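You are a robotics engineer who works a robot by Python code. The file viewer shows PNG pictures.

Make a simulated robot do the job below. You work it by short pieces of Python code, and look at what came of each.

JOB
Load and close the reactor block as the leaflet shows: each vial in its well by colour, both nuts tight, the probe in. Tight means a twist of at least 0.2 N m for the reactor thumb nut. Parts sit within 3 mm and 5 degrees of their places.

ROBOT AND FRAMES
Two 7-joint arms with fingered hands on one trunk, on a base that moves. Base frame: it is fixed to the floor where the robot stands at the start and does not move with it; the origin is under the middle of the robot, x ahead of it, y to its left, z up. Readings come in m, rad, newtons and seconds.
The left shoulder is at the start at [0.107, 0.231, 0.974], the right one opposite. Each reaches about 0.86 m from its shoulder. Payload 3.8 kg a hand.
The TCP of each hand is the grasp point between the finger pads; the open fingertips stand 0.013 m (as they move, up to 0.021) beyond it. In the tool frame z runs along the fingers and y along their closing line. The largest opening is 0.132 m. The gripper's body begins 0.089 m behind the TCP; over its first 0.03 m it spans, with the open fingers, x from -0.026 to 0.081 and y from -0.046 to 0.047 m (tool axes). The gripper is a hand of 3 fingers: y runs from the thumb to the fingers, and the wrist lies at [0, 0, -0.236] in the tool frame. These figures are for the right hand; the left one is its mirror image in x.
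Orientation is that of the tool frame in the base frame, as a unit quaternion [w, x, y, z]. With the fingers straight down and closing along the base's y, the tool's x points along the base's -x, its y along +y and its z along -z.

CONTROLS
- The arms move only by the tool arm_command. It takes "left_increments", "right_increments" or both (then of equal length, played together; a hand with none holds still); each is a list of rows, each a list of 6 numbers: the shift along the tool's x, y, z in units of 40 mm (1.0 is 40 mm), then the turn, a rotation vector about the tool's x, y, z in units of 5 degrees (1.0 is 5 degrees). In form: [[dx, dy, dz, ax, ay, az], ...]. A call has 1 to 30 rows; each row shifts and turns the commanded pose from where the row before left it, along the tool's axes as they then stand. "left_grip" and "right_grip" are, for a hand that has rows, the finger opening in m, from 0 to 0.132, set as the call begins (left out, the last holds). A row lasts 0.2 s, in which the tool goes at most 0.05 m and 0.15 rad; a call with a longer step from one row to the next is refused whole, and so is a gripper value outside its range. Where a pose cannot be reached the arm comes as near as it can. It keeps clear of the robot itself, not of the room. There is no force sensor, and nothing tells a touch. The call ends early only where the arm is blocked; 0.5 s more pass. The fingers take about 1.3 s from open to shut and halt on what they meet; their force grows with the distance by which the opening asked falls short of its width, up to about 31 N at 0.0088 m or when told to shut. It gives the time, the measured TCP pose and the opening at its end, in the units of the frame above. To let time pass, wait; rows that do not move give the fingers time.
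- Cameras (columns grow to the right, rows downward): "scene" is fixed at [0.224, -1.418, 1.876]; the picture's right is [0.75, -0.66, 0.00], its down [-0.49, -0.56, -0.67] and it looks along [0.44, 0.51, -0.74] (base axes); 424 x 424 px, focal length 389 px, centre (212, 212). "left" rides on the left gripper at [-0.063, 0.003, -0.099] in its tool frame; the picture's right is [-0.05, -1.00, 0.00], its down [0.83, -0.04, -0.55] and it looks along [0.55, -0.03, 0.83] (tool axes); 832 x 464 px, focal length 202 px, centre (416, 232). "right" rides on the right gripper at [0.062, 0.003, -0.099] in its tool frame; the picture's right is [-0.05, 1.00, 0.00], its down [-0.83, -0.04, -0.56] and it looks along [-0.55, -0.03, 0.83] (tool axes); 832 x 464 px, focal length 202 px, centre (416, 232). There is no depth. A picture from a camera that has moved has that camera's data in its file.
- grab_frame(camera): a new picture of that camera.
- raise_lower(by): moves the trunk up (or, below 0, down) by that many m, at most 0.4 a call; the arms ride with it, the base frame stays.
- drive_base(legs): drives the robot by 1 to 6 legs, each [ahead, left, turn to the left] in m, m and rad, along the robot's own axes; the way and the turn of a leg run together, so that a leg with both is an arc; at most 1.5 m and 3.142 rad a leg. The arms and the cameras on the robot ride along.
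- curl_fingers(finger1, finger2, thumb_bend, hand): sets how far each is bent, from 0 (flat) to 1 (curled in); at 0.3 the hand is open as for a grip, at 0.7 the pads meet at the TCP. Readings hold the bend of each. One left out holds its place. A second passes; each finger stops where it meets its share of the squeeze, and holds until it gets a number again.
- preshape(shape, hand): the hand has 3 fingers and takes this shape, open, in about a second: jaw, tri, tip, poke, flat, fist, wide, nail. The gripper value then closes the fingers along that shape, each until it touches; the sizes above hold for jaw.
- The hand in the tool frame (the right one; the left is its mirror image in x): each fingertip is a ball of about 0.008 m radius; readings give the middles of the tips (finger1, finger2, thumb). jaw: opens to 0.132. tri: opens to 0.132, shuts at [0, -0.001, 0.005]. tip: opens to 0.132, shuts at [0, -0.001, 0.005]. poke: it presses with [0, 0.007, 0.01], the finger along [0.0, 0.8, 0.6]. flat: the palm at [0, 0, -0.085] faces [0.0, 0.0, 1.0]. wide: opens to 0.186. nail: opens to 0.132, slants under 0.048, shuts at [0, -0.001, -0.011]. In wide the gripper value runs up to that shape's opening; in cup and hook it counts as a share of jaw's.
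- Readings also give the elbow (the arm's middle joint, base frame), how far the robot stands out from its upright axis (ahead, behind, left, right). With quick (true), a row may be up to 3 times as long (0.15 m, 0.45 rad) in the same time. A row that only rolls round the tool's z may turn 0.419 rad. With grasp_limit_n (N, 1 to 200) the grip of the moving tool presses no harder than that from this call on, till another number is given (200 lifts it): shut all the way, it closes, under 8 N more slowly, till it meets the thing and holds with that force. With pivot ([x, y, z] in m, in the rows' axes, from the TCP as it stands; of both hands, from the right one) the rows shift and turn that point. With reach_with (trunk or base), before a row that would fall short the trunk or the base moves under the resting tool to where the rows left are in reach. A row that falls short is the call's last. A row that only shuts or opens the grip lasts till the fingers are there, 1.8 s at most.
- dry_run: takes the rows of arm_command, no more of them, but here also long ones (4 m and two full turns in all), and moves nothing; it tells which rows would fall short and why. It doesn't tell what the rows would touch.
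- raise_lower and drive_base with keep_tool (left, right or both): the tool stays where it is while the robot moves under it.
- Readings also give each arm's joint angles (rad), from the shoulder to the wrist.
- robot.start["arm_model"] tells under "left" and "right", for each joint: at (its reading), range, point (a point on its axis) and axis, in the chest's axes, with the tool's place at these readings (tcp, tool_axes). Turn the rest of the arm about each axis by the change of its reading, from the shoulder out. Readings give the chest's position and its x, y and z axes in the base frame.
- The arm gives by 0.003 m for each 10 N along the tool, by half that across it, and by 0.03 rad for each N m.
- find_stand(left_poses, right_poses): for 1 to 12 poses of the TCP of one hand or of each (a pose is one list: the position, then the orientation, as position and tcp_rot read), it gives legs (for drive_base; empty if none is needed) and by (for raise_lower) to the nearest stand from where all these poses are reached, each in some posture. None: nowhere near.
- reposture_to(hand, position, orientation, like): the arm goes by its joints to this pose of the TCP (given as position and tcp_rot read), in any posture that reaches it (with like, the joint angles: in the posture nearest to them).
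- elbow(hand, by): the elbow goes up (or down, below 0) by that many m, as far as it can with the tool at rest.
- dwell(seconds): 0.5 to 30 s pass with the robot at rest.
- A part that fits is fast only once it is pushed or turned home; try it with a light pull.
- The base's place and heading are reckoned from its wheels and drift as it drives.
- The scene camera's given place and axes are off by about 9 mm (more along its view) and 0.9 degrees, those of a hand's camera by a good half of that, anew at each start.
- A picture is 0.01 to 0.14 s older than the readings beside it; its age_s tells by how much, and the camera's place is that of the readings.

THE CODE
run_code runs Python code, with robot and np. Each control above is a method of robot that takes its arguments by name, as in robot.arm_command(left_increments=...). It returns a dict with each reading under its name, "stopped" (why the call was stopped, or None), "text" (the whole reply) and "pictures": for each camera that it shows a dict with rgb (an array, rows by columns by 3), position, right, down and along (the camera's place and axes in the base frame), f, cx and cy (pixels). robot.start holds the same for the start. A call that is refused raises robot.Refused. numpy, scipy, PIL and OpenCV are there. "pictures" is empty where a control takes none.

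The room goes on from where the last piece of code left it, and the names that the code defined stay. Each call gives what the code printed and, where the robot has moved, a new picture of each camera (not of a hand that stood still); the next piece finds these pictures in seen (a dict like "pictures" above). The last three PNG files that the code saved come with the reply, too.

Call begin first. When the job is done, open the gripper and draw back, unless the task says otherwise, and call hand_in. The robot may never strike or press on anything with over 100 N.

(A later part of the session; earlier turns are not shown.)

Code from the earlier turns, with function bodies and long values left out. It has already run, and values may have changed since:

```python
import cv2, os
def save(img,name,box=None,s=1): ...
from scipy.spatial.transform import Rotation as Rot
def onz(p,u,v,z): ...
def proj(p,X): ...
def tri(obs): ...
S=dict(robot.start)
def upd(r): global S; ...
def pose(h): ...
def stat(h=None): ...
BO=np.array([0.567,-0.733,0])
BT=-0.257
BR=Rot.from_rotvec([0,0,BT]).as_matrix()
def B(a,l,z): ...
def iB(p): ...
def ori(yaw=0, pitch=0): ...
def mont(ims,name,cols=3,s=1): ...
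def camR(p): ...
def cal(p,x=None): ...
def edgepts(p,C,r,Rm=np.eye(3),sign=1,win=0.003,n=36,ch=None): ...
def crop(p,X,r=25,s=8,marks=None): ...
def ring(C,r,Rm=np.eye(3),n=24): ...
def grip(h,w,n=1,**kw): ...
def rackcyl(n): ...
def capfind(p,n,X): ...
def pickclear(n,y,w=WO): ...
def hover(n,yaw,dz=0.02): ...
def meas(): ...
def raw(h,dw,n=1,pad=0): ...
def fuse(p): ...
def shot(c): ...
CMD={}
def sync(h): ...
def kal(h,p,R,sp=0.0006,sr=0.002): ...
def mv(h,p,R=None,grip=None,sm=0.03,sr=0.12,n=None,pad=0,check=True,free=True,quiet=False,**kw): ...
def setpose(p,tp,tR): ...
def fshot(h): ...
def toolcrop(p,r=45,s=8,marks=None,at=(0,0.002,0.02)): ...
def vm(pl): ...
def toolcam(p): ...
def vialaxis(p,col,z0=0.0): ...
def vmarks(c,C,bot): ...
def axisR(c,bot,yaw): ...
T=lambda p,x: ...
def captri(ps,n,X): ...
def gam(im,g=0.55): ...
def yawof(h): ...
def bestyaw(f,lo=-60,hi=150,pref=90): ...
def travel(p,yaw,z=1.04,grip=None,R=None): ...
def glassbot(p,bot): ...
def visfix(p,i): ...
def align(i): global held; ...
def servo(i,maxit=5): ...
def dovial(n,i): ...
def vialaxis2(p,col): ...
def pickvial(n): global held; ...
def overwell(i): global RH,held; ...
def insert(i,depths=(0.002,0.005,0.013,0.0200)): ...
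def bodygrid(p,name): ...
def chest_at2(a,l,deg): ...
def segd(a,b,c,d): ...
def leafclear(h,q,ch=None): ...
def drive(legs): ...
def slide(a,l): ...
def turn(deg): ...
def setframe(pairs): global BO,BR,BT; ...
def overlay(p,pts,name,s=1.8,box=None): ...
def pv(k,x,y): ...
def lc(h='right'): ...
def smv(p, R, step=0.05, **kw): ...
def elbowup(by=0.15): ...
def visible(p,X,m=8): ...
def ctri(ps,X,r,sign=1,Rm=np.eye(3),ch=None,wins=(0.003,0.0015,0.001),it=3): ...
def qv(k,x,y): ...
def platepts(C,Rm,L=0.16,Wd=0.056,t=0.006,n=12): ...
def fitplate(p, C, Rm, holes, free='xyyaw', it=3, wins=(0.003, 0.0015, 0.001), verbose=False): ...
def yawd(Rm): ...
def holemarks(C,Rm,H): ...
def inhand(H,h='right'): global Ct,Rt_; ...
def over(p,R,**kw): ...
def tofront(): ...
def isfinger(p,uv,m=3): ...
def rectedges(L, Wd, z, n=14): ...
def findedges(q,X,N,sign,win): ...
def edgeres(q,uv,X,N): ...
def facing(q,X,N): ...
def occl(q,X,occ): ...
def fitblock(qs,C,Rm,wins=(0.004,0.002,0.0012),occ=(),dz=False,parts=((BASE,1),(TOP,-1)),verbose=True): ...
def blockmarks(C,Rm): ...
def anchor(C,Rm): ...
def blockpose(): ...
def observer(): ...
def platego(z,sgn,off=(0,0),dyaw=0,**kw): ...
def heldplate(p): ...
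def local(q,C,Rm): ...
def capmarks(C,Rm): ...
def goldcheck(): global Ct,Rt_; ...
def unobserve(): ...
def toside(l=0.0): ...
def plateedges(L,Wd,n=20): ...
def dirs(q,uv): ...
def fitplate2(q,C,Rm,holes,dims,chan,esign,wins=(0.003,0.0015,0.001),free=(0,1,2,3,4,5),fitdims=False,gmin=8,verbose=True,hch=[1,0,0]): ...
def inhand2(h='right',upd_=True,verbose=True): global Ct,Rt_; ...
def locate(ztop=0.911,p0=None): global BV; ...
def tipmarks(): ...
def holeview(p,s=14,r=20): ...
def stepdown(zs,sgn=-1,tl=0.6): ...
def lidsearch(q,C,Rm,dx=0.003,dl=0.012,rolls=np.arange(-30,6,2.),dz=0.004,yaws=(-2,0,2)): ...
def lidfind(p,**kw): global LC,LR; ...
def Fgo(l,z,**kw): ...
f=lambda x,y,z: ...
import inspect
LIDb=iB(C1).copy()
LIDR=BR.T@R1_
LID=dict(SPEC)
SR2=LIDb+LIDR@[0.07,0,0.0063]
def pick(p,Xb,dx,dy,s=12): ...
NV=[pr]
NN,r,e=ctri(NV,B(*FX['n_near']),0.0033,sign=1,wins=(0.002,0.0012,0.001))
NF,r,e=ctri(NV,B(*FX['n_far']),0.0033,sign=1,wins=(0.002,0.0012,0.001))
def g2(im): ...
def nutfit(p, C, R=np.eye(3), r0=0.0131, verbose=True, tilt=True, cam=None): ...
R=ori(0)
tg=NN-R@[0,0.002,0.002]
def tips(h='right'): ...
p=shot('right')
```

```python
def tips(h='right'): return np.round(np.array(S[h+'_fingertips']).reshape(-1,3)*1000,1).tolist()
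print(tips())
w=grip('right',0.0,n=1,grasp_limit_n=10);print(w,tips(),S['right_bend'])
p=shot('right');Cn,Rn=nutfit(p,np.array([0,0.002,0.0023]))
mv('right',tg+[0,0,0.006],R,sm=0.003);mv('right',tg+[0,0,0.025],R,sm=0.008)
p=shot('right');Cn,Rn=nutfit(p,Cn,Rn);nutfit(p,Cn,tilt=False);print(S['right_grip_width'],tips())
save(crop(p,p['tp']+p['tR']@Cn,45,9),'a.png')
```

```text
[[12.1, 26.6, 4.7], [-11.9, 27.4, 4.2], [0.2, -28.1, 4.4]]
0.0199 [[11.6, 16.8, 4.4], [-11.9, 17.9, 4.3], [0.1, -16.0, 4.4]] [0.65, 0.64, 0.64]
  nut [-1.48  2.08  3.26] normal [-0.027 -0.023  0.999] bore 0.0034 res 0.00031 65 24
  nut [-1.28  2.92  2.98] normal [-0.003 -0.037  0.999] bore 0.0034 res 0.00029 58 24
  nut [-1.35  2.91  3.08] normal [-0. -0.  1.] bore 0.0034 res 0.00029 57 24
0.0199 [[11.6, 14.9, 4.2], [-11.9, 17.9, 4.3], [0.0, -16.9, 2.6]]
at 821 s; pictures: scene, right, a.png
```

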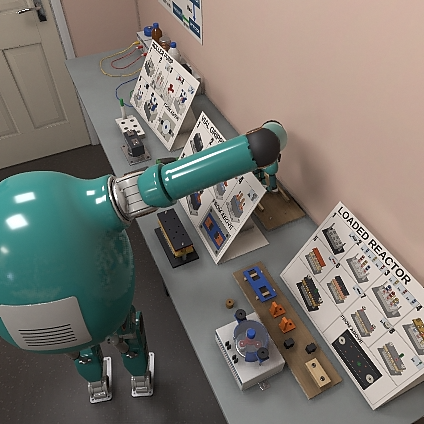

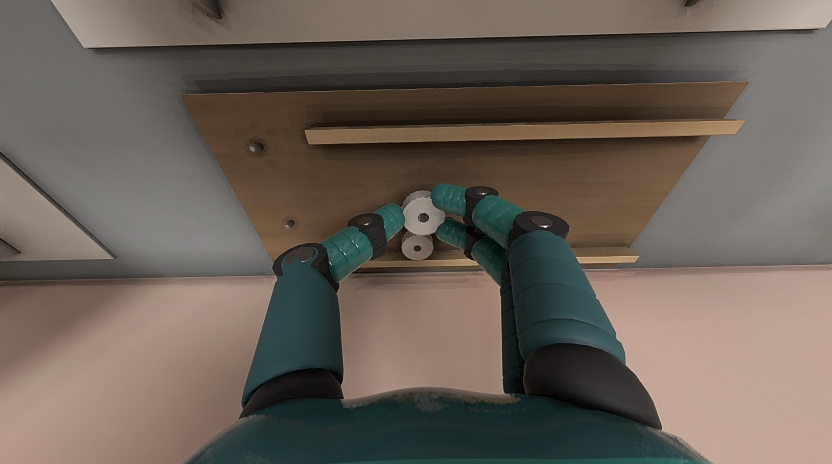

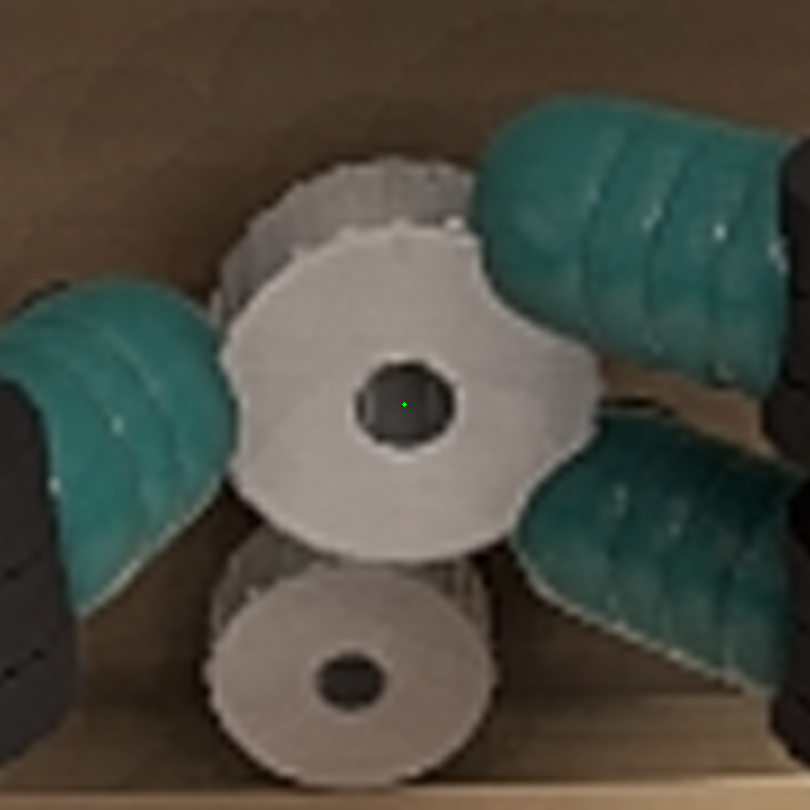

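```python
from scipy.optimize import least_squares
def samp(p,X):
    uv=proj(p,X).astype(np.float32)-0.5
    return cv2.remap(p['rgb'].astype(np.float32),uv[None,:,0],uv[None,:,1],cv2.INTER_LINEAR)[0]
def nutfit(p,C,R=np.eye(3),r0=0.0131,verbose=True,tilt=True,cam=None,bore=True):
    t=toolcam(p) if cam is None else cam
    for win in (0.0025,0.0012,0.0008):
        E1,g1=edgepts(t,C,r0,R,-1,win,n=72);E2,g2_=edgepts(t,C,0.0032,R,1,min(win,0.0015),n=24)
        U=(E1-C)/np.linalg.norm(E1-C,axis=1)[:,None]
        teal=np.zeros(72,bool)
        for d in (0.0,0.001,0.002):
            c=samp(t,C+U*(r0+d));teal|=(c[:,1]>c[:,0]*1.05)
        teal=teal|np.roll(teal,1)|np.roll(teal,-1)
        k1=(g1>0.3*np.median(g1))&~teal;k2=(g2_>0.35*np.median(g2_))&bore
        o=t['position'];D1=E1[k1]-o;D2=E2[k2]-o
        def res(x):
            Rn=Rot.from_rotvec(R@np.r_[x[3:5],0]).as_matrix()@R;c=C+x[:3];n=Rn[:,2]
            f=lambda D:np.linalg.norm(o+D*(((c-o)@n)/(D@n))[:,None]-c,axis=1)
            return np.r_[f(D1)-r0,f(D2)-x[5],x[3:5]*(0.002 if tilt else 1),(x[5]-0.0033)*0.1]
        s=least_squares(res,np.r_[0,0,0,0,0,0.0032],loss='soft_l1',f_scale=0.00015,x_scale=[1e-3]*3+[0.05]*2+[1e-3])
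        R=Rot.from_rotvec(R@np.r_[s.x[3:5],0]).as_matrix()@R;C=C+s.x[:3]
    if verbose: print('  nut',np.round(C*1000,2),'normal',np.round(R[:,2],3),'bore %.4f res %.5f'%(s.x[5],np.std(s.fun)),k1.sum(),k2.sum())
    return C,R
nutfit(p,Cn);nutfit(p,Cn,tilt=False)
ph=p
# board corner near-right
X0=onz(cal(NV[0]),267.5,94.5,0.874)
mont([g2(crop(q,X0,14,16)) for q in NV+[ph] if visible(q,X0)],'c.png',5);print([visible(q,X0) for q in NV+[ph]])
```

```text
nut [-0.42  2.93  1.43] normal [ 0.025 -0.022  0.999] bore 0.0034 res 0.00016 29 24
  nut [-1.19  2.9   2.74] normal [ 0. -0.  1.] bore 0.0034 res 0.00020 30 24
[np.True_, np.True_, False, np.True_, np.True_]
at 821 s; pictures: none, as the robot has not moved
```

```python
mont([g2(crop(q,X0,14,16)) for q in NV+[ph] if visible(q,X0)],'c.png',4)
```

```text
at 821 s; pictures: c.png
```

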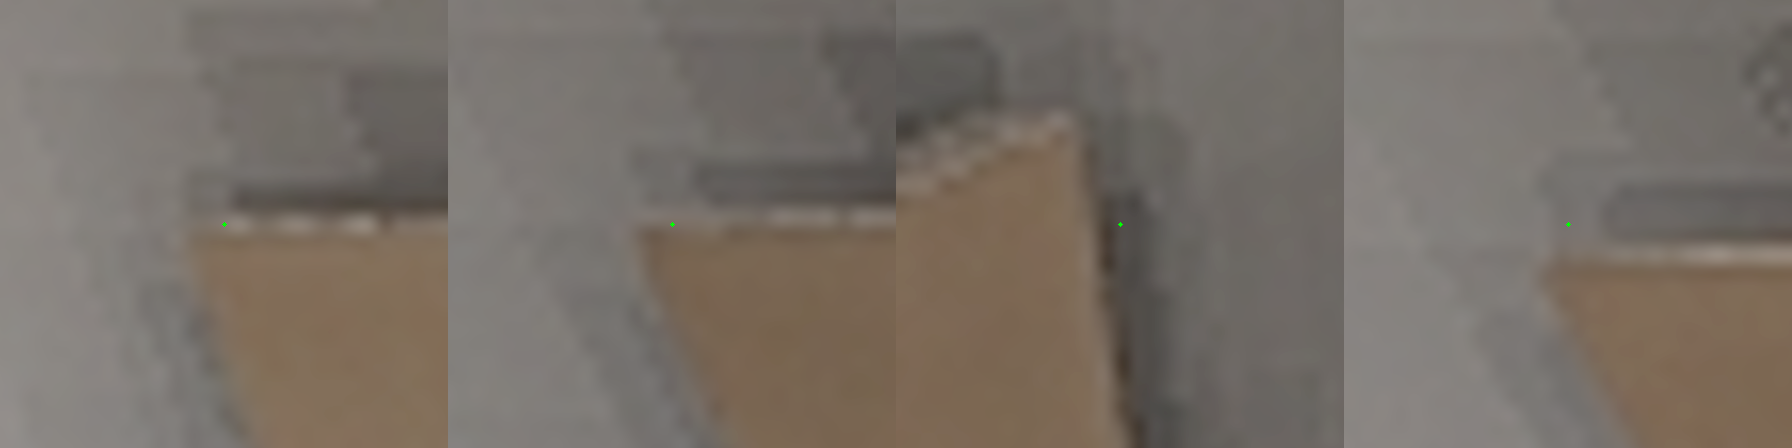

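```python
obs=[]
for q,d in zip([NV[0],NV[1],NV[3],ph],[(-38,4),(-38,2),(-40,-89),(-28,38)]):
    u,v=proj(cal(q),X0);obs.append((cal(q),u+d[0]/16,v+d[1]/16))
X,e=tri(obs);print(iB(X),e)
X,e=tri(obs[:3]);print(iB(X),e)
```

```text
[ 0.3705 -0.1056  0.872 ] [0.00030846965374781464, 0.0004490876931752448, 4.815097173581394e-05, 0.0006975109579658928]
[ 0.3702 -0.1056  0.8718] [0.00013257004850329035, 0.00016738203498271778, 0.0002390464116519594]
at 821 s; pictures: none, as the robot has not moved
```

```python
mv('right',tg+[0,0,0.006],R,sm=0.006);mv('right',tg+[0,0,0.0003],R,sm=0.003,free=False)
grip('right',0.038,n=3)
p=shot('right');Cn,Rn=nutfit(p,np.array([0,0.002,0.0023]),tilt=False)
mv('right',CMD['right'][0]+R@(Cn-[0,0.0025,-0.0003]),R,sm=0.003,free=False)
p=shot('right');Cn,Rn=nutfit(p,np.array([0,0.002,0.0]),tilt=False);print(BR.T@(p['tp']-CMD['right'][0]),tips())
w=grip('right',0.0,n=1,grasp_limit_n=12);print(w,tips(),S['right_bend'])
p=shot('right');Cn,Rn=nutfit(p,Cn);nutfit(p,Cn,tilt=False)
p0=CMD['right'][0].copy()
mv('right',p0+[0,0,0.006],R,sm=0.003);mv('right',p0+[0,0,0.025],R,sm=0.008)
p=shot('right');Cn,Rn=nutfit(p,Cn,Rn);nutfit(p,Cn,tilt=False);print(S['right_grip_width'],tips())
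save(crop(p,p['tp']+p['tR']@Cn,45,9),'a.png')
```

```text
nut [-0.49  2.05  2.22] normal [0. 0. 1.] bore 0.0033 res 0.00020 72 24
  nut [ 0.43  2.53 -0.12] normal [0. 0. 1.] bore 0.0033 res 0.00021 72 24
[-0.0001  0.0004 -0.0004] [[11.8, 26.4, 4.4], [-12.4, 27.5, 4.6], [0.0, -28.0, 4.2]]
0.0177 [[12.4, 12.8, 4.9], [-12.2, 16.9, 5.7], [0.5, -17.1, 2.8]] [0.68, 0.65, 0.64]
  nut [-1.12  2.32  1.2 ] normal [-0.004 -0.033  0.999] bore 0.0034 res 0.00015 26 24
  nut [-0.81  2.27  0.67] normal [ 0. -0.  1.] bore 0.0034 res 0.00014 26 24
  nut [-0.02  1.86 -0.18] normal [ 0.046 -0.001  0.999] bore 0.0034 res 0.00015 26 24
  nut [-1.49  1.84  2.44] normal [ 0. -0.  1.] bore 0.0034 res 0.00017 28 24
0.0176 [[12.7, 12.9, 3.7], [-11.7, 15.6, 5.2], [-0.2, -17.3, 4.3]]
at 829 s; pictures: scene, right, a.png
```

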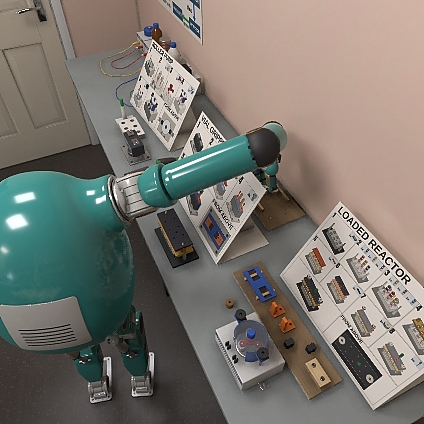

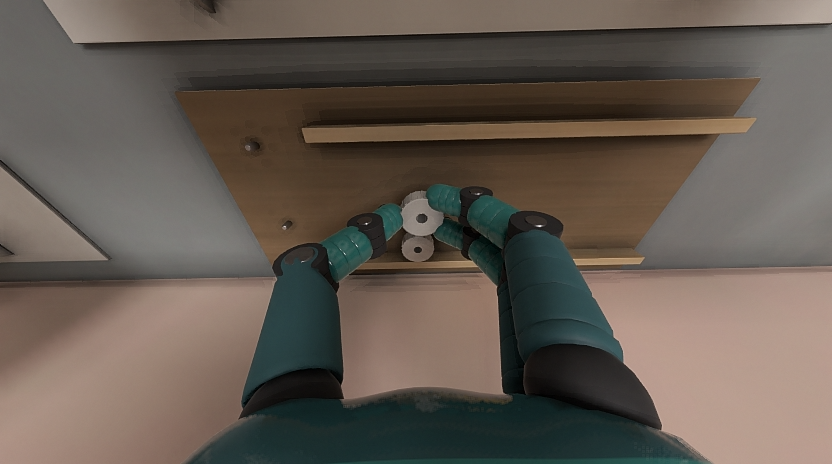

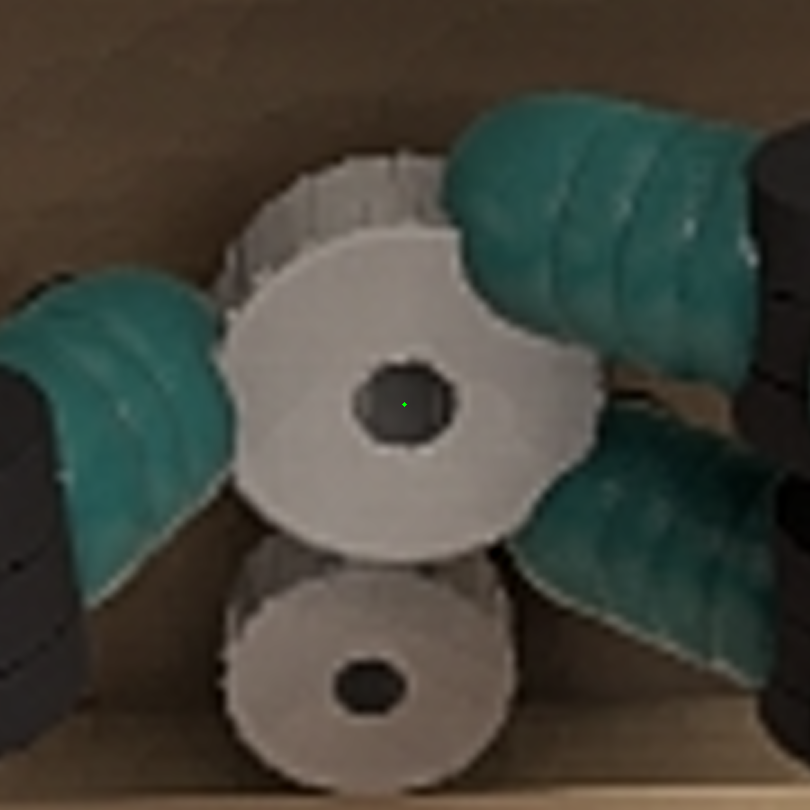

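```python
mv('right',p0+[0,0,0.006],R,sm=0.006);mv('right',p0+[0,0,0.0003],R,sm=0.003,free=False)
grip('right',0.036,n=3,grasp_limit_n=200)
p=shot('right');Cn,Rn=nutfit(p,np.array([0,0.002,0.0]),tilt=False)
mv('right',CMD['right'][0]+R@(Cn-[0,0.002,-0.0003]),R,sm=0.003,free=False)
p=shot('right');Cn,Rn=nutfit(p,np.array([0,0.002,0.0]),tilt=False);print(BR.T@(p['tp']-CMD['right'][0]),tips())
for w in (0.025,0.0215,0.018):
    print(grip('right',w,n=2),tips(),S['right_bend'])
    p=shot('right');Cn,Rn=nutfit(p,Cn,tilt=False)
save(crop(p,p['tp']+p['tR']@Cn,45,9),'a.png')
```

```text
nut [ 0.06  1.32 -0.42] normal [ 0. -0.  1.] bore 0.0033 res 0.00021 72 24
  nut [0.11 2.13 0.25] normal [ 0. -0.  1.] bore 0.0034 res 0.00021 72 24
[-0.0006  0.0003  0.0007] [[12.5, 26.4, 5.1], [-11.5, 25.3, 4.7], [0.1, -27.7, 3.6]]
0.0249 [[11.9, 20.1, 5.2], [-12.4, 20.9, 5.6], [0.2, -23.0, 3.7]] [0.63, 0.62, 0.62]
  nut [-0.15  1.73  0.52] normal [0. 0. 1.] bore 0.0033 res 0.00017 48 24
0.021 [[11.5, 19.0, 4.6], [-12.6, 19.0, 6.0], [-0.4, -20.2, 4.2]] [0.64, 0.63, 0.63]
  nut [-0.47  1.88  0.68] normal [0. 0. 1.] bore 0.0034 res 0.00021 39 24
0.0193 [[11.9, 17.4, 5.6], [-11.7, 17.3, 4.9], [-0.4, -17.9, 3.7]] [0.65, 0.65, 0.64]
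  nut [-0.18  1.88 -0.28] normal [ 0. -0.  1.] bore 0.0034 res 0.00017 32 24
at 836 s; pictures: scene, right, a.png
```

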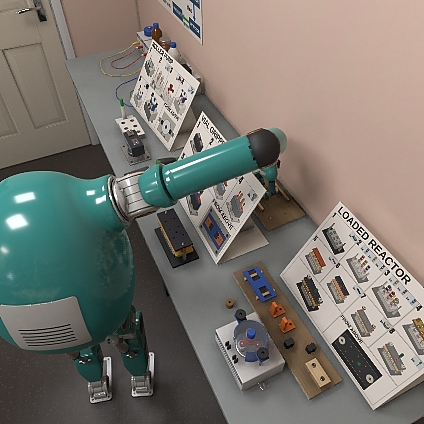

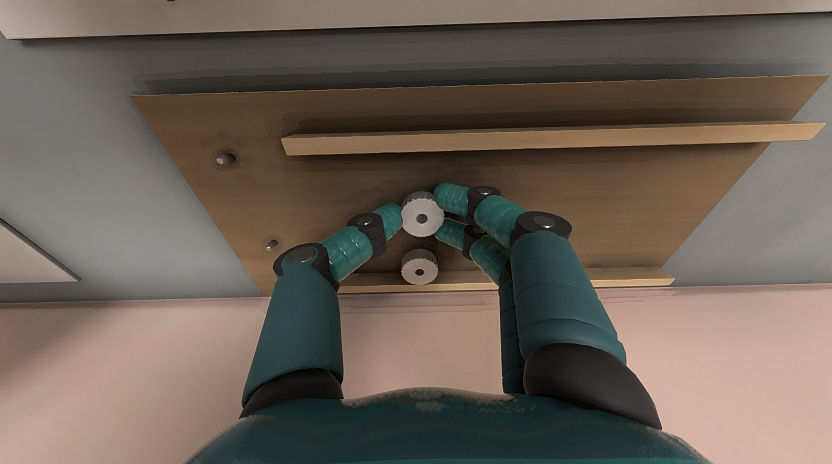

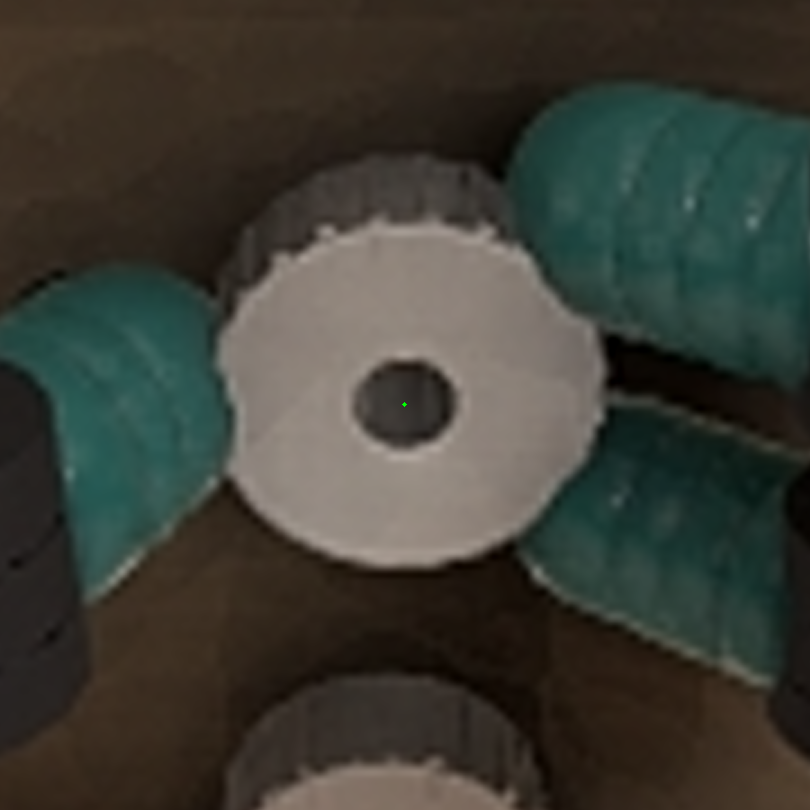

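```python
print(grip('right',0.0148,n=2),tips(),S['right_bend'])
p=shot('right');Cn,Rn=nutfit(p,Cn,tilt=False)
p0=CMD['right'][0].copy()
mv('right',p0+[0,0,0.006],R,sm=0.003);mv('right',p0+[0,0,0.03],R,sm=0.008)
p=shot('right');Cn,Rn=nutfit(p,Cn,tilt=False);nutfit(p,Cn);print(S['right_grip_width'],tips())
upd(robot.dwell(seconds=3))
p=shot('right');Cn,Rn=nutfit(p,Cn,tilt=False);nutfit(p,Cn);print(S['right_grip_width'],tips())
save(crop(p,p['tp']+p['tR']@Cn,45,9),'a.png')
```

```text
0.0187 [[12.5, 16.4, 3.3], [-12.3, 15.9, 5.3], [-0.1, -15.8, 3.4]] [0.65, 0.65, 0.65]
  nut [-0.61  2.26  0.14] normal [ 0. -0.  1.] bore 0.0034 res 0.00016 30 24
  nut [-0.46  2.19  0.24] normal [ 0. -0.  1.] bore 0.0034 res 0.00017 31 24
  nut [ 0.09  2.12 -0.74] normal [ 0.022 -0.011  1.   ] bore 0.0034 res 0.00016 31 24
0.0185 [[11.9, 16.4, 4.8], [-12.3, 15.9, 5.3], [-0.1, -15.8, 3.4]]
  nut [-0.49  1.62  0.57] normal [ 0. -0.  1.] bore 0.0033 res 0.00017 32 24
  nut [ 0.64  1.59 -1.47] normal [0.046 0.006 0.999] bore 0.0033 res 0.00017 31 24
0.0177 [[12.2, 15.8, 4.4], [-12.3, 15.9, 5.3], [-0.2, -17.8, 3.9]]
at 841 s; pictures: scene, right, a.png
```

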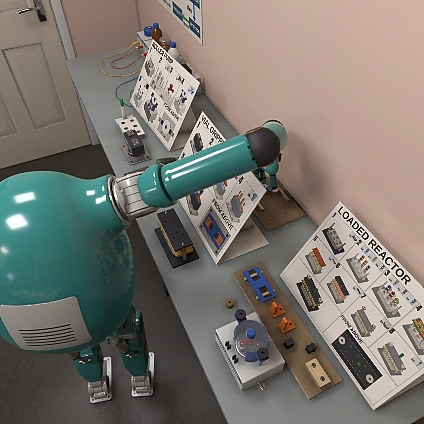

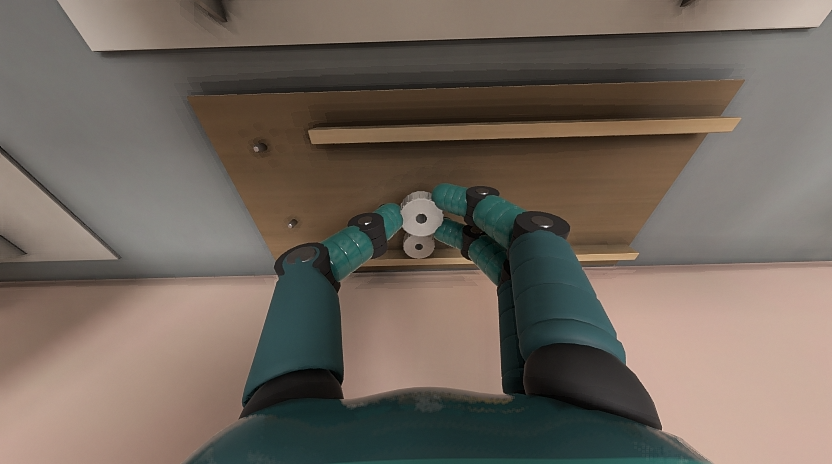

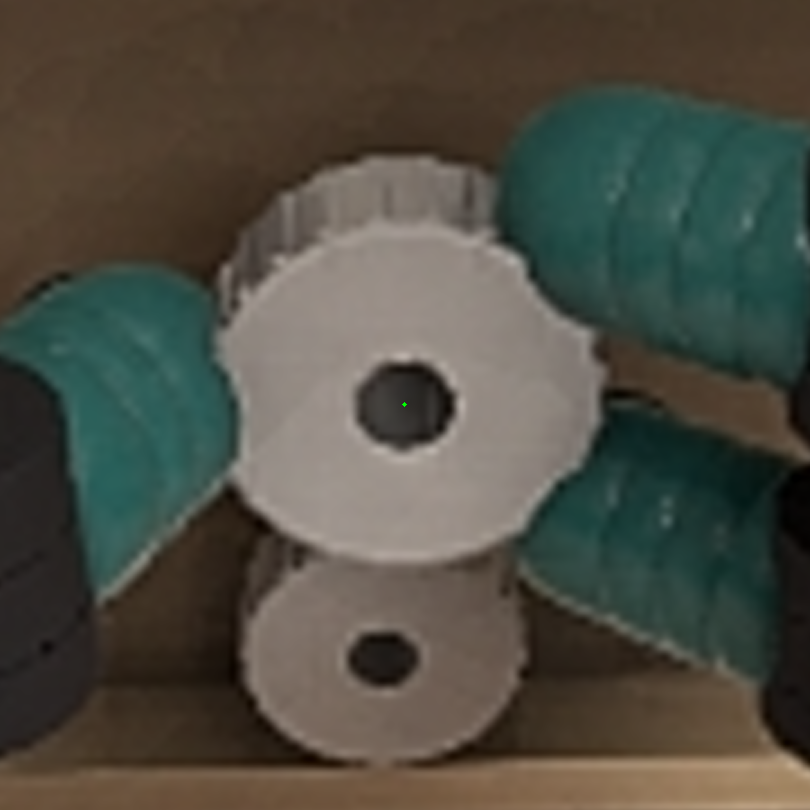

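```python
smv(B(0.435,0.035,1.17),ori(5))
p=shot('right');Cn,Rn=nutfit(p,Cn,tilt=False)
over(B(0.3,0.04,1.18),ori(90));over(B(0.2,0.19,1.18),ori(160))
p=shot('right');Cn,Rn=nutfit(p,Cn,tilt=False);print(S['right_grip_width'],tips())
tofront();stat()
pr=fshot('right');Cn,Rn=nutfit(pr,Cn,tilt=False)
```

```text
at [0.4352 0.0349 1.1704] leaf 0.128 [1.068, 2.119, -0.822, 1.361, -1.162, 1.808, 2.41]
  nut [-0.88  1.7   1.58] normal [0. 0. 1.] bore 0.0034 res 0.00024 32 24
 at [0.299  0.0408 1.1795] elbow [ 0.2016 -0.2291  1.3339] [1.337, 2.314, -0.897, 1.906, -1.0, 1.798, 1.314]
 at [0.2005 0.19   1.1808] elbow [ 0.2844 -0.0672  1.2829] [1.443, 1.669, -0.674, 1.929, -1.11, 1.99, 0.768]
  nut [-1.9   1.94  2.07] normal [-0. -0.  1.] bore 0.0034 res 0.00016 30 24
0.0178 [[12.1, 16.1, 4.8], [-12.3, 15.9, 5.3], [-0.2, -17.8, 3.9]]
base [-0.3611  0.062   0.    ] 69.61349239061646
base [-0.3649  0.0586  0.    ] -1.490569985118695
base [-0.3378  0.1217  0.    ] -1.662457323657942
left p [ 0.6593 -0.3353  1.1479] z [-0.0019 -0.0007 -1.    ] y [-0.6829  0.7305  0.0007] grip 0.1321 elb [0.5623, -0.0758, 1.2803] q [1.513, 1.564, -0.75, 2.112, -1.082, 1.887, 0.485]
right p [ 0.494  -0.9741  1.1805] z [ 0.0024 -0.0032 -1.    ] y [-0.9642  0.265  -0.0032] grip 0.0174 elb [0.2476, -1.08, 1.2838] q [1.445, 1.669, -0.674, 1.932, -1.114, 1.991, 0.77]
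t 861.1 base [0.2665, -0.5332, -0.275] chest [0.2538, -0.5276, 1.1801] trunk [-0.478, 0.004] out [0.403, 0.28, 0.588, 0.601]
  nut [-0.56  1.82  0.57] normal [ 0. -0.  1.] bore 0.0033 res 0.00027 30 24
at 861 s; pictures: scene, right, left
```

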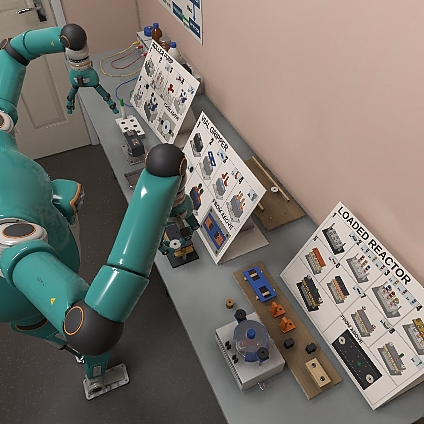

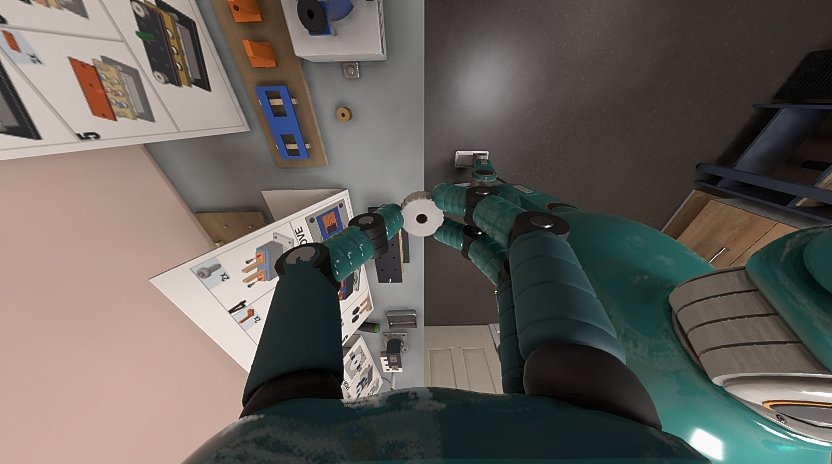

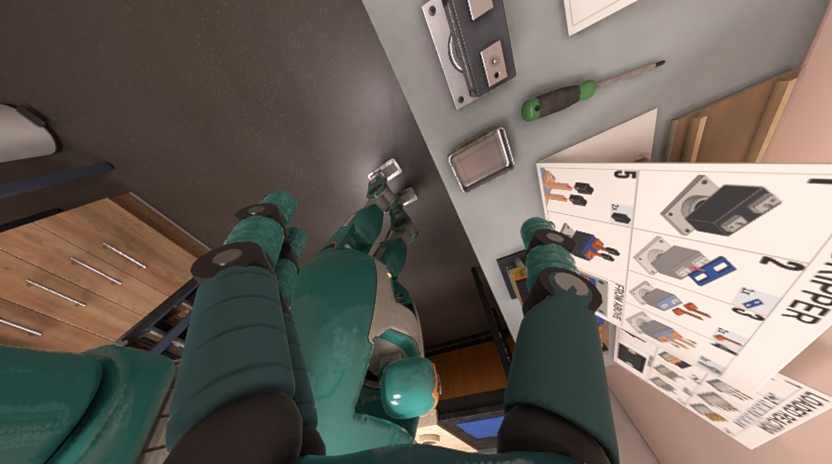

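```python
def shiftframe(da,dl,deg):
    global BO,BT,BR
    BO=BO+BR@[da,dl,0];BT=BT+np.radians(deg);BR=Rot.from_rotvec([0,0,BT]).as_matrix()
shiftframe(-0.002,-0.012,-1.6)
over(B(0.02,-0.15,1.12),ori(90));over(B(0.06,0.06,1.03),ori(90))
pr=fshot('right')
def lidmarks(): return [B(*(LIDb+LIDR@np.array(h[0]))) for h in LID['holes']]+[B(*(LIDb+LIDR@[sx*0.08,sy*0.029,0])) for sx in(1,-1) for sy in(1,-1)]
overlay(pr,lidmarks(),'a.png',s=3.5,box=(280,0,540,260))
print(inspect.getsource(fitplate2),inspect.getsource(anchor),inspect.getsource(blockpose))
```

```text
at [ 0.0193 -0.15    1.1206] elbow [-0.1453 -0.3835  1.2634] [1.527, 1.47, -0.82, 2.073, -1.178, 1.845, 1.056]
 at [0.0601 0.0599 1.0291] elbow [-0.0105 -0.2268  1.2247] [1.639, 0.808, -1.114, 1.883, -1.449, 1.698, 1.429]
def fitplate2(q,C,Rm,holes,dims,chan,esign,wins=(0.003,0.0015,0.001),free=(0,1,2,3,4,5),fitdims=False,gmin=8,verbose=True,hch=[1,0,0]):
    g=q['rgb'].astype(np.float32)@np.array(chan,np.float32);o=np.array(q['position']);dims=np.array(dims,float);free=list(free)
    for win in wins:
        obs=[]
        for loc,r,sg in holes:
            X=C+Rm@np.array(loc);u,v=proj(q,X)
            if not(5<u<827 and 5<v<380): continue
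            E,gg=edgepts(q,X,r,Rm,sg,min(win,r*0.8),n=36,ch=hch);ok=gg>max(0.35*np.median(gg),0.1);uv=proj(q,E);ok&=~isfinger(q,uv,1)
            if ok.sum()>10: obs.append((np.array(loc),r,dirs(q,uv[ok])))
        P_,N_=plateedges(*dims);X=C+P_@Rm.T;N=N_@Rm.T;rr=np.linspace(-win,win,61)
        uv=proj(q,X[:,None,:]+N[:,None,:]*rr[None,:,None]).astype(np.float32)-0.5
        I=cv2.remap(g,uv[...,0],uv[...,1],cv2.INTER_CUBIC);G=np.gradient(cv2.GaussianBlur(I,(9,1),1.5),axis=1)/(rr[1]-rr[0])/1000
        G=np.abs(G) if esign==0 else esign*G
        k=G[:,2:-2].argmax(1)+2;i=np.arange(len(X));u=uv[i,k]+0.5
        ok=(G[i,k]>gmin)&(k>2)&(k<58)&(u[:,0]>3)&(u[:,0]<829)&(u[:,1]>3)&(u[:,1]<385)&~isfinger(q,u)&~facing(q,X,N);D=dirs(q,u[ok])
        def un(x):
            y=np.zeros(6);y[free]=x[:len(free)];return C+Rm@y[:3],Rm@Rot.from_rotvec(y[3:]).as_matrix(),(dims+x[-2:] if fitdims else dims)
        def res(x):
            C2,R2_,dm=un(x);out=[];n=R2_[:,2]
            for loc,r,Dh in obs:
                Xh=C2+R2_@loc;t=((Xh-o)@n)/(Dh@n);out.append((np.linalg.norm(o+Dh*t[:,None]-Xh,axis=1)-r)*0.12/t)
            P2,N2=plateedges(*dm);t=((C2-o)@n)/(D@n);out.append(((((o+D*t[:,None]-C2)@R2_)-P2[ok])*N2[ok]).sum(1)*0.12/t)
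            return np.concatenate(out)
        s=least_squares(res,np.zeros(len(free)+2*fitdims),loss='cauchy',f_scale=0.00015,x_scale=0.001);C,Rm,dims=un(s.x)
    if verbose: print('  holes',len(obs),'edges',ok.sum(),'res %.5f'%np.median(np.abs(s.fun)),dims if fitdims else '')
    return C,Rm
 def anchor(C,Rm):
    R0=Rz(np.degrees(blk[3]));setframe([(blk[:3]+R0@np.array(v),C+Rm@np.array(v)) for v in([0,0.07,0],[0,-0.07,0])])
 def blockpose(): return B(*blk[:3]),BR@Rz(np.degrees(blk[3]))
at 866 s; pictures: scene, right, a.png
```

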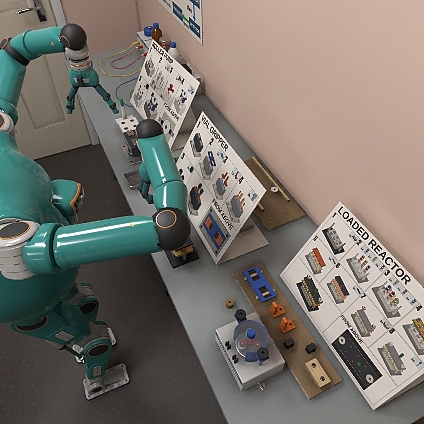

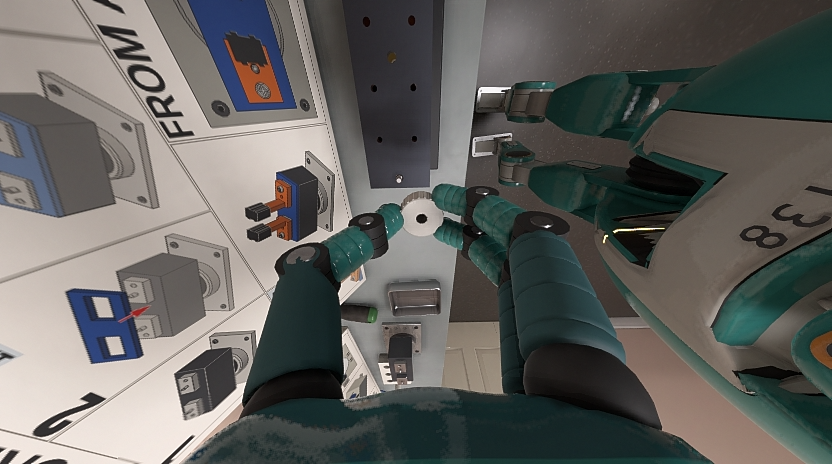

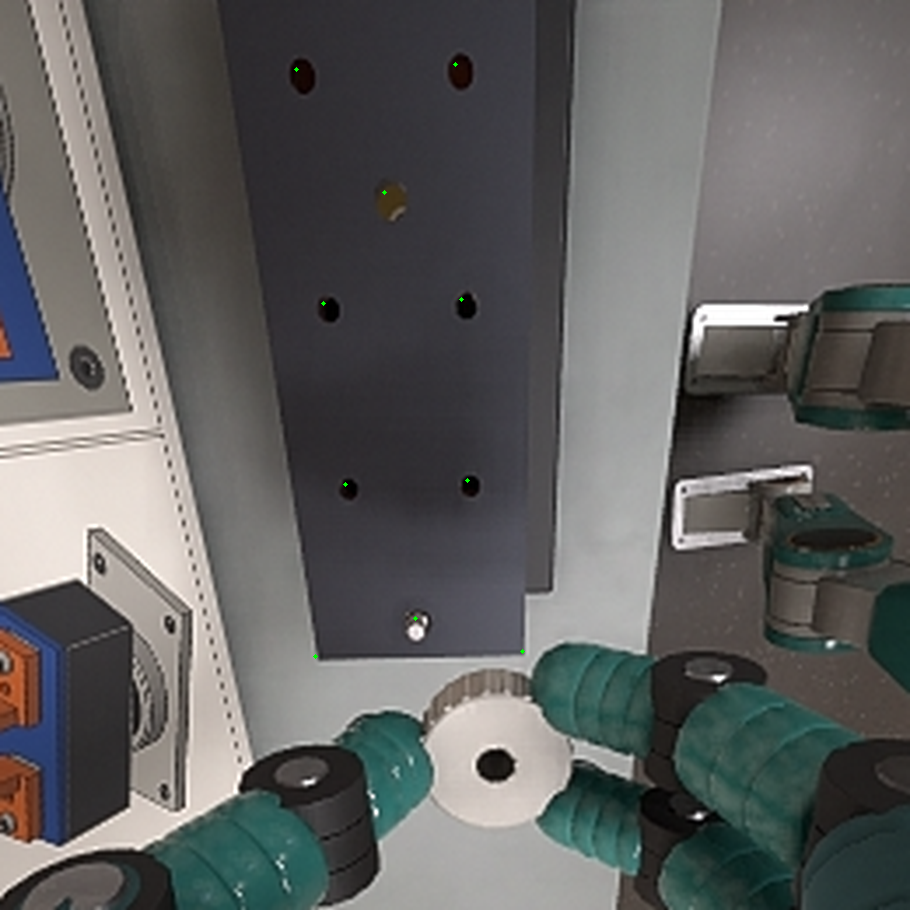

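```python
def lidfit(p,verbose=True,**kw):
    sp=dict(LID);sp['holes']=[h for h in LID['holes'] if abs(h[0][0])<0.06];sp.update(kw)
    return fitplate2(cal(p),B(*LIDb),BR@LIDR,verbose=verbose,**sp)
def lidanchor(p):
    C,Rm=lidfit(p);print('  lid',iB(C),np.degrees(Rot.from_matrix((BR@LIDR).T@Rm).as_rotvec()))
    setframe([(LIDb+LIDR@np.array(v),C+Rm@np.array(v)) for v in([0.07,0,0],[-0.07,0,0])])
lidanchor(pr);lidanchor(pr)
mv('right',B(0.075,-0.03,1.0),ori(90),sm=0.02)
pr=fshot('right');lidanchor(pr);Cn,Rn=nutfit(pr,Cn,tilt=False)
SV=[pr]
mv('right',B(0.075,-0.06,0.99),ori(130),sm=0.02);SV.append(fshot('right'))
mv('right',B(0.075,-0.06,0.99),ori(200),sm=0.02);SV.append(fshot('right'))
mv('right',B(0.075,-0.1,0.99),ori(270),sm=0.02);SV.append(fshot('right'))
mont([crop(p,B(*SR2),12,18,[ring(B(*SR2),0.002,n=8)]) for p in SV],'a.png',4)
mv('left',B(0.0,0.3,1.1),ori(30));observer()
print(S['right_joint angles'],S["right joints allow a turn about the tool's z of"])
```

```text
holes 7 edges 76 res 0.00010 
  lid [ 0.0754 -0.0074  0.9454] [-0.1781 -0.433  -0.2219]
frame shift [-0.0009  0.0015  0.    ] deg -0.22 res 1.7461088547277015e-06
  holes 7 edges 76 res 0.00011 
  lid [ 0.0763 -0.0087  0.9454] [-0.2726 -0.442   0.0051]
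frame shift [ 0. -0.  0.] deg 0.01 res 1.820850682676678e-06
  holes 7 edges 70 res 0.00009 
  lid [ 0.0758 -0.0088  0.9449] [-0.1485 -0.3181  0.144 ]
frame shift [-0.0005 -0.0003  0.    ] deg 0.14 res 9.094463934156138e-07
  nut [-0.24  1.75 -0.06] normal [-0. -0.  1.] bore 0.0033 res 0.00022 28 24
left p [ 0.5991 -0.5981  0.9603] z [ 0.1806 -0.7229 -0.6669] y [-0.9693 -0.2458  0.0039] grip 0.1321 elb [0.5073, -0.2201, 0.9092] q [0.463, 0.473, -0.389, 2.51, -2.328, 1.571, 1.653]
t 882.8 base [0.2666, -0.533, -0.275] chest [0.2562, -0.5297, 1.1791] trunk [-0.478, 0.004] out [0.469, 0.28, 0.439, 0.541]
[1.363, 1.208, -1.011, 1.998, -1.506, 1.655, -2.046] [5.061, -0.873]
at 883 s; pictures: scene, right, left, a.png
```

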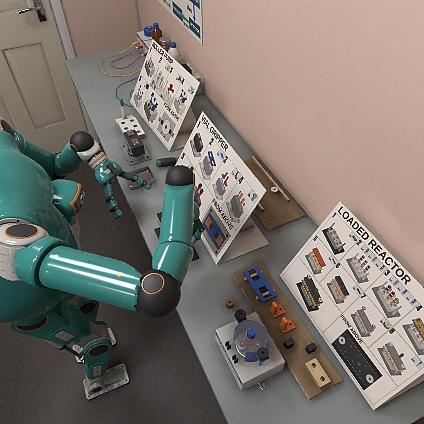

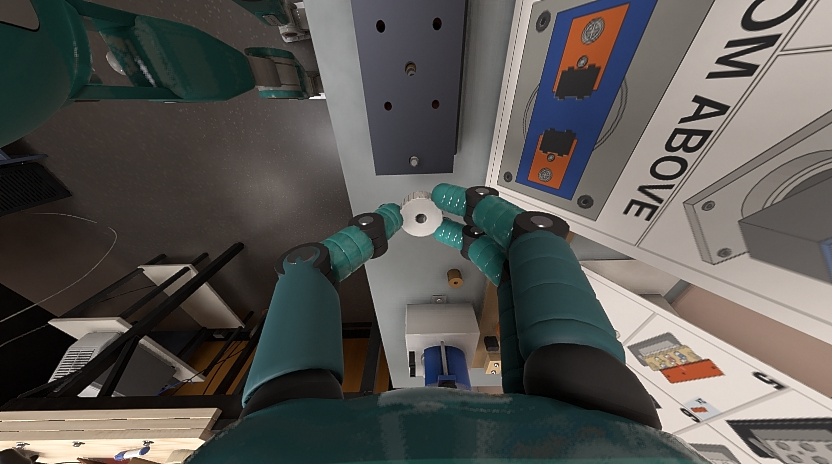

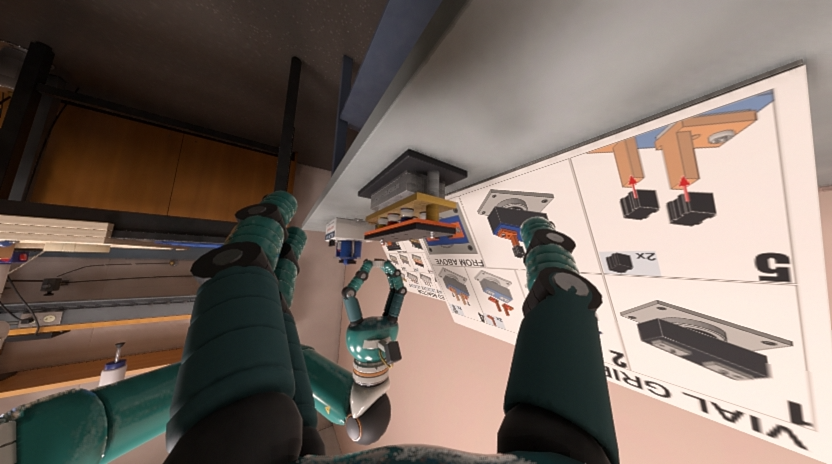

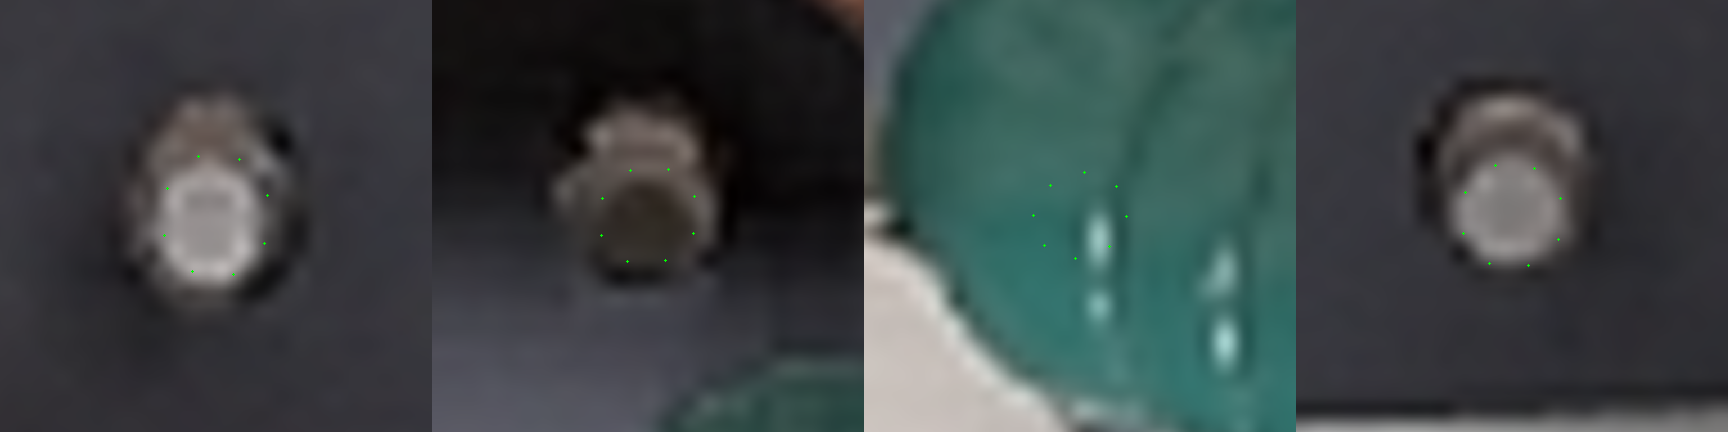

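```python
obs=[]
for q,d in zip([SV[0],SV[1],SV[3]],[(-5,13),(-3,16),(-4,-6)]):
    u,v=proj(cal(q),B(*SR2));obs.append((cal(q),u+d[0]/18,v+d[1]/18))
ST,e=tri(obs);print(iB(ST),e,SR2)
def nutgo(z,yaw,off=(0,0),**kw):
    R=ori(yaw);return mv('right',np.r_[ST[:2],z]+BR@[off[0],off[1],0]-R@Cn,R,**kw)
YAW=305
nutgo(0.985,YAW,sm=0.01)
pr=fshot('right');Cn,Rn=nutfit(pr,Cn,tilt=False);nutfit(pr,Cn)
nutgo(0.972,YAW,sm=0.004)
pr=fshot('right');Cn,Rn=nutfit(pr,Cn,tilt=False);C,Rm=lidfit(pr);print(iB(C),S['right_joint angles'],S["right joints allow a turn about the tool's z of"])
pl=fshot('left')
mont([crop(pr,ST+[0,0,0.01],40,11,[ring(ST,0.002,n=8)]),g2(crop(pl,ST+[0,0,0.01],22,20,[ST,ST+[0,0,0.021]]))],'a.png',2)
```

```text
[ 0.0747 -0.0783  0.9519] [0.00021279790821268816, 8.015330523981686e-05, 0.0001446706698070262] [ 0.0747 -0.0787  0.951 ]
  nut [-0.24  1.43  0.59] normal [0. 0. 1.] bore 0.0034 res 0.00022 29 24
  nut [ 2.27  1.4  -3.95] normal [0.079 0.019 0.997] bore 0.0033 res 0.00019 28 24
  nut [-0.33  1.43  0.76] normal [0. 0. 1.] bore 0.0033 res 0.00023 29 24
  holes 6 edges 43 res 0.00015 
[ 0.0758 -0.0084  0.9454] [1.347, 1.145, -1.037, 2.0, -1.546, 1.632, -2.608] [5.585, -0.349]
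at 886 s; pictures: scene, right, a.png
```

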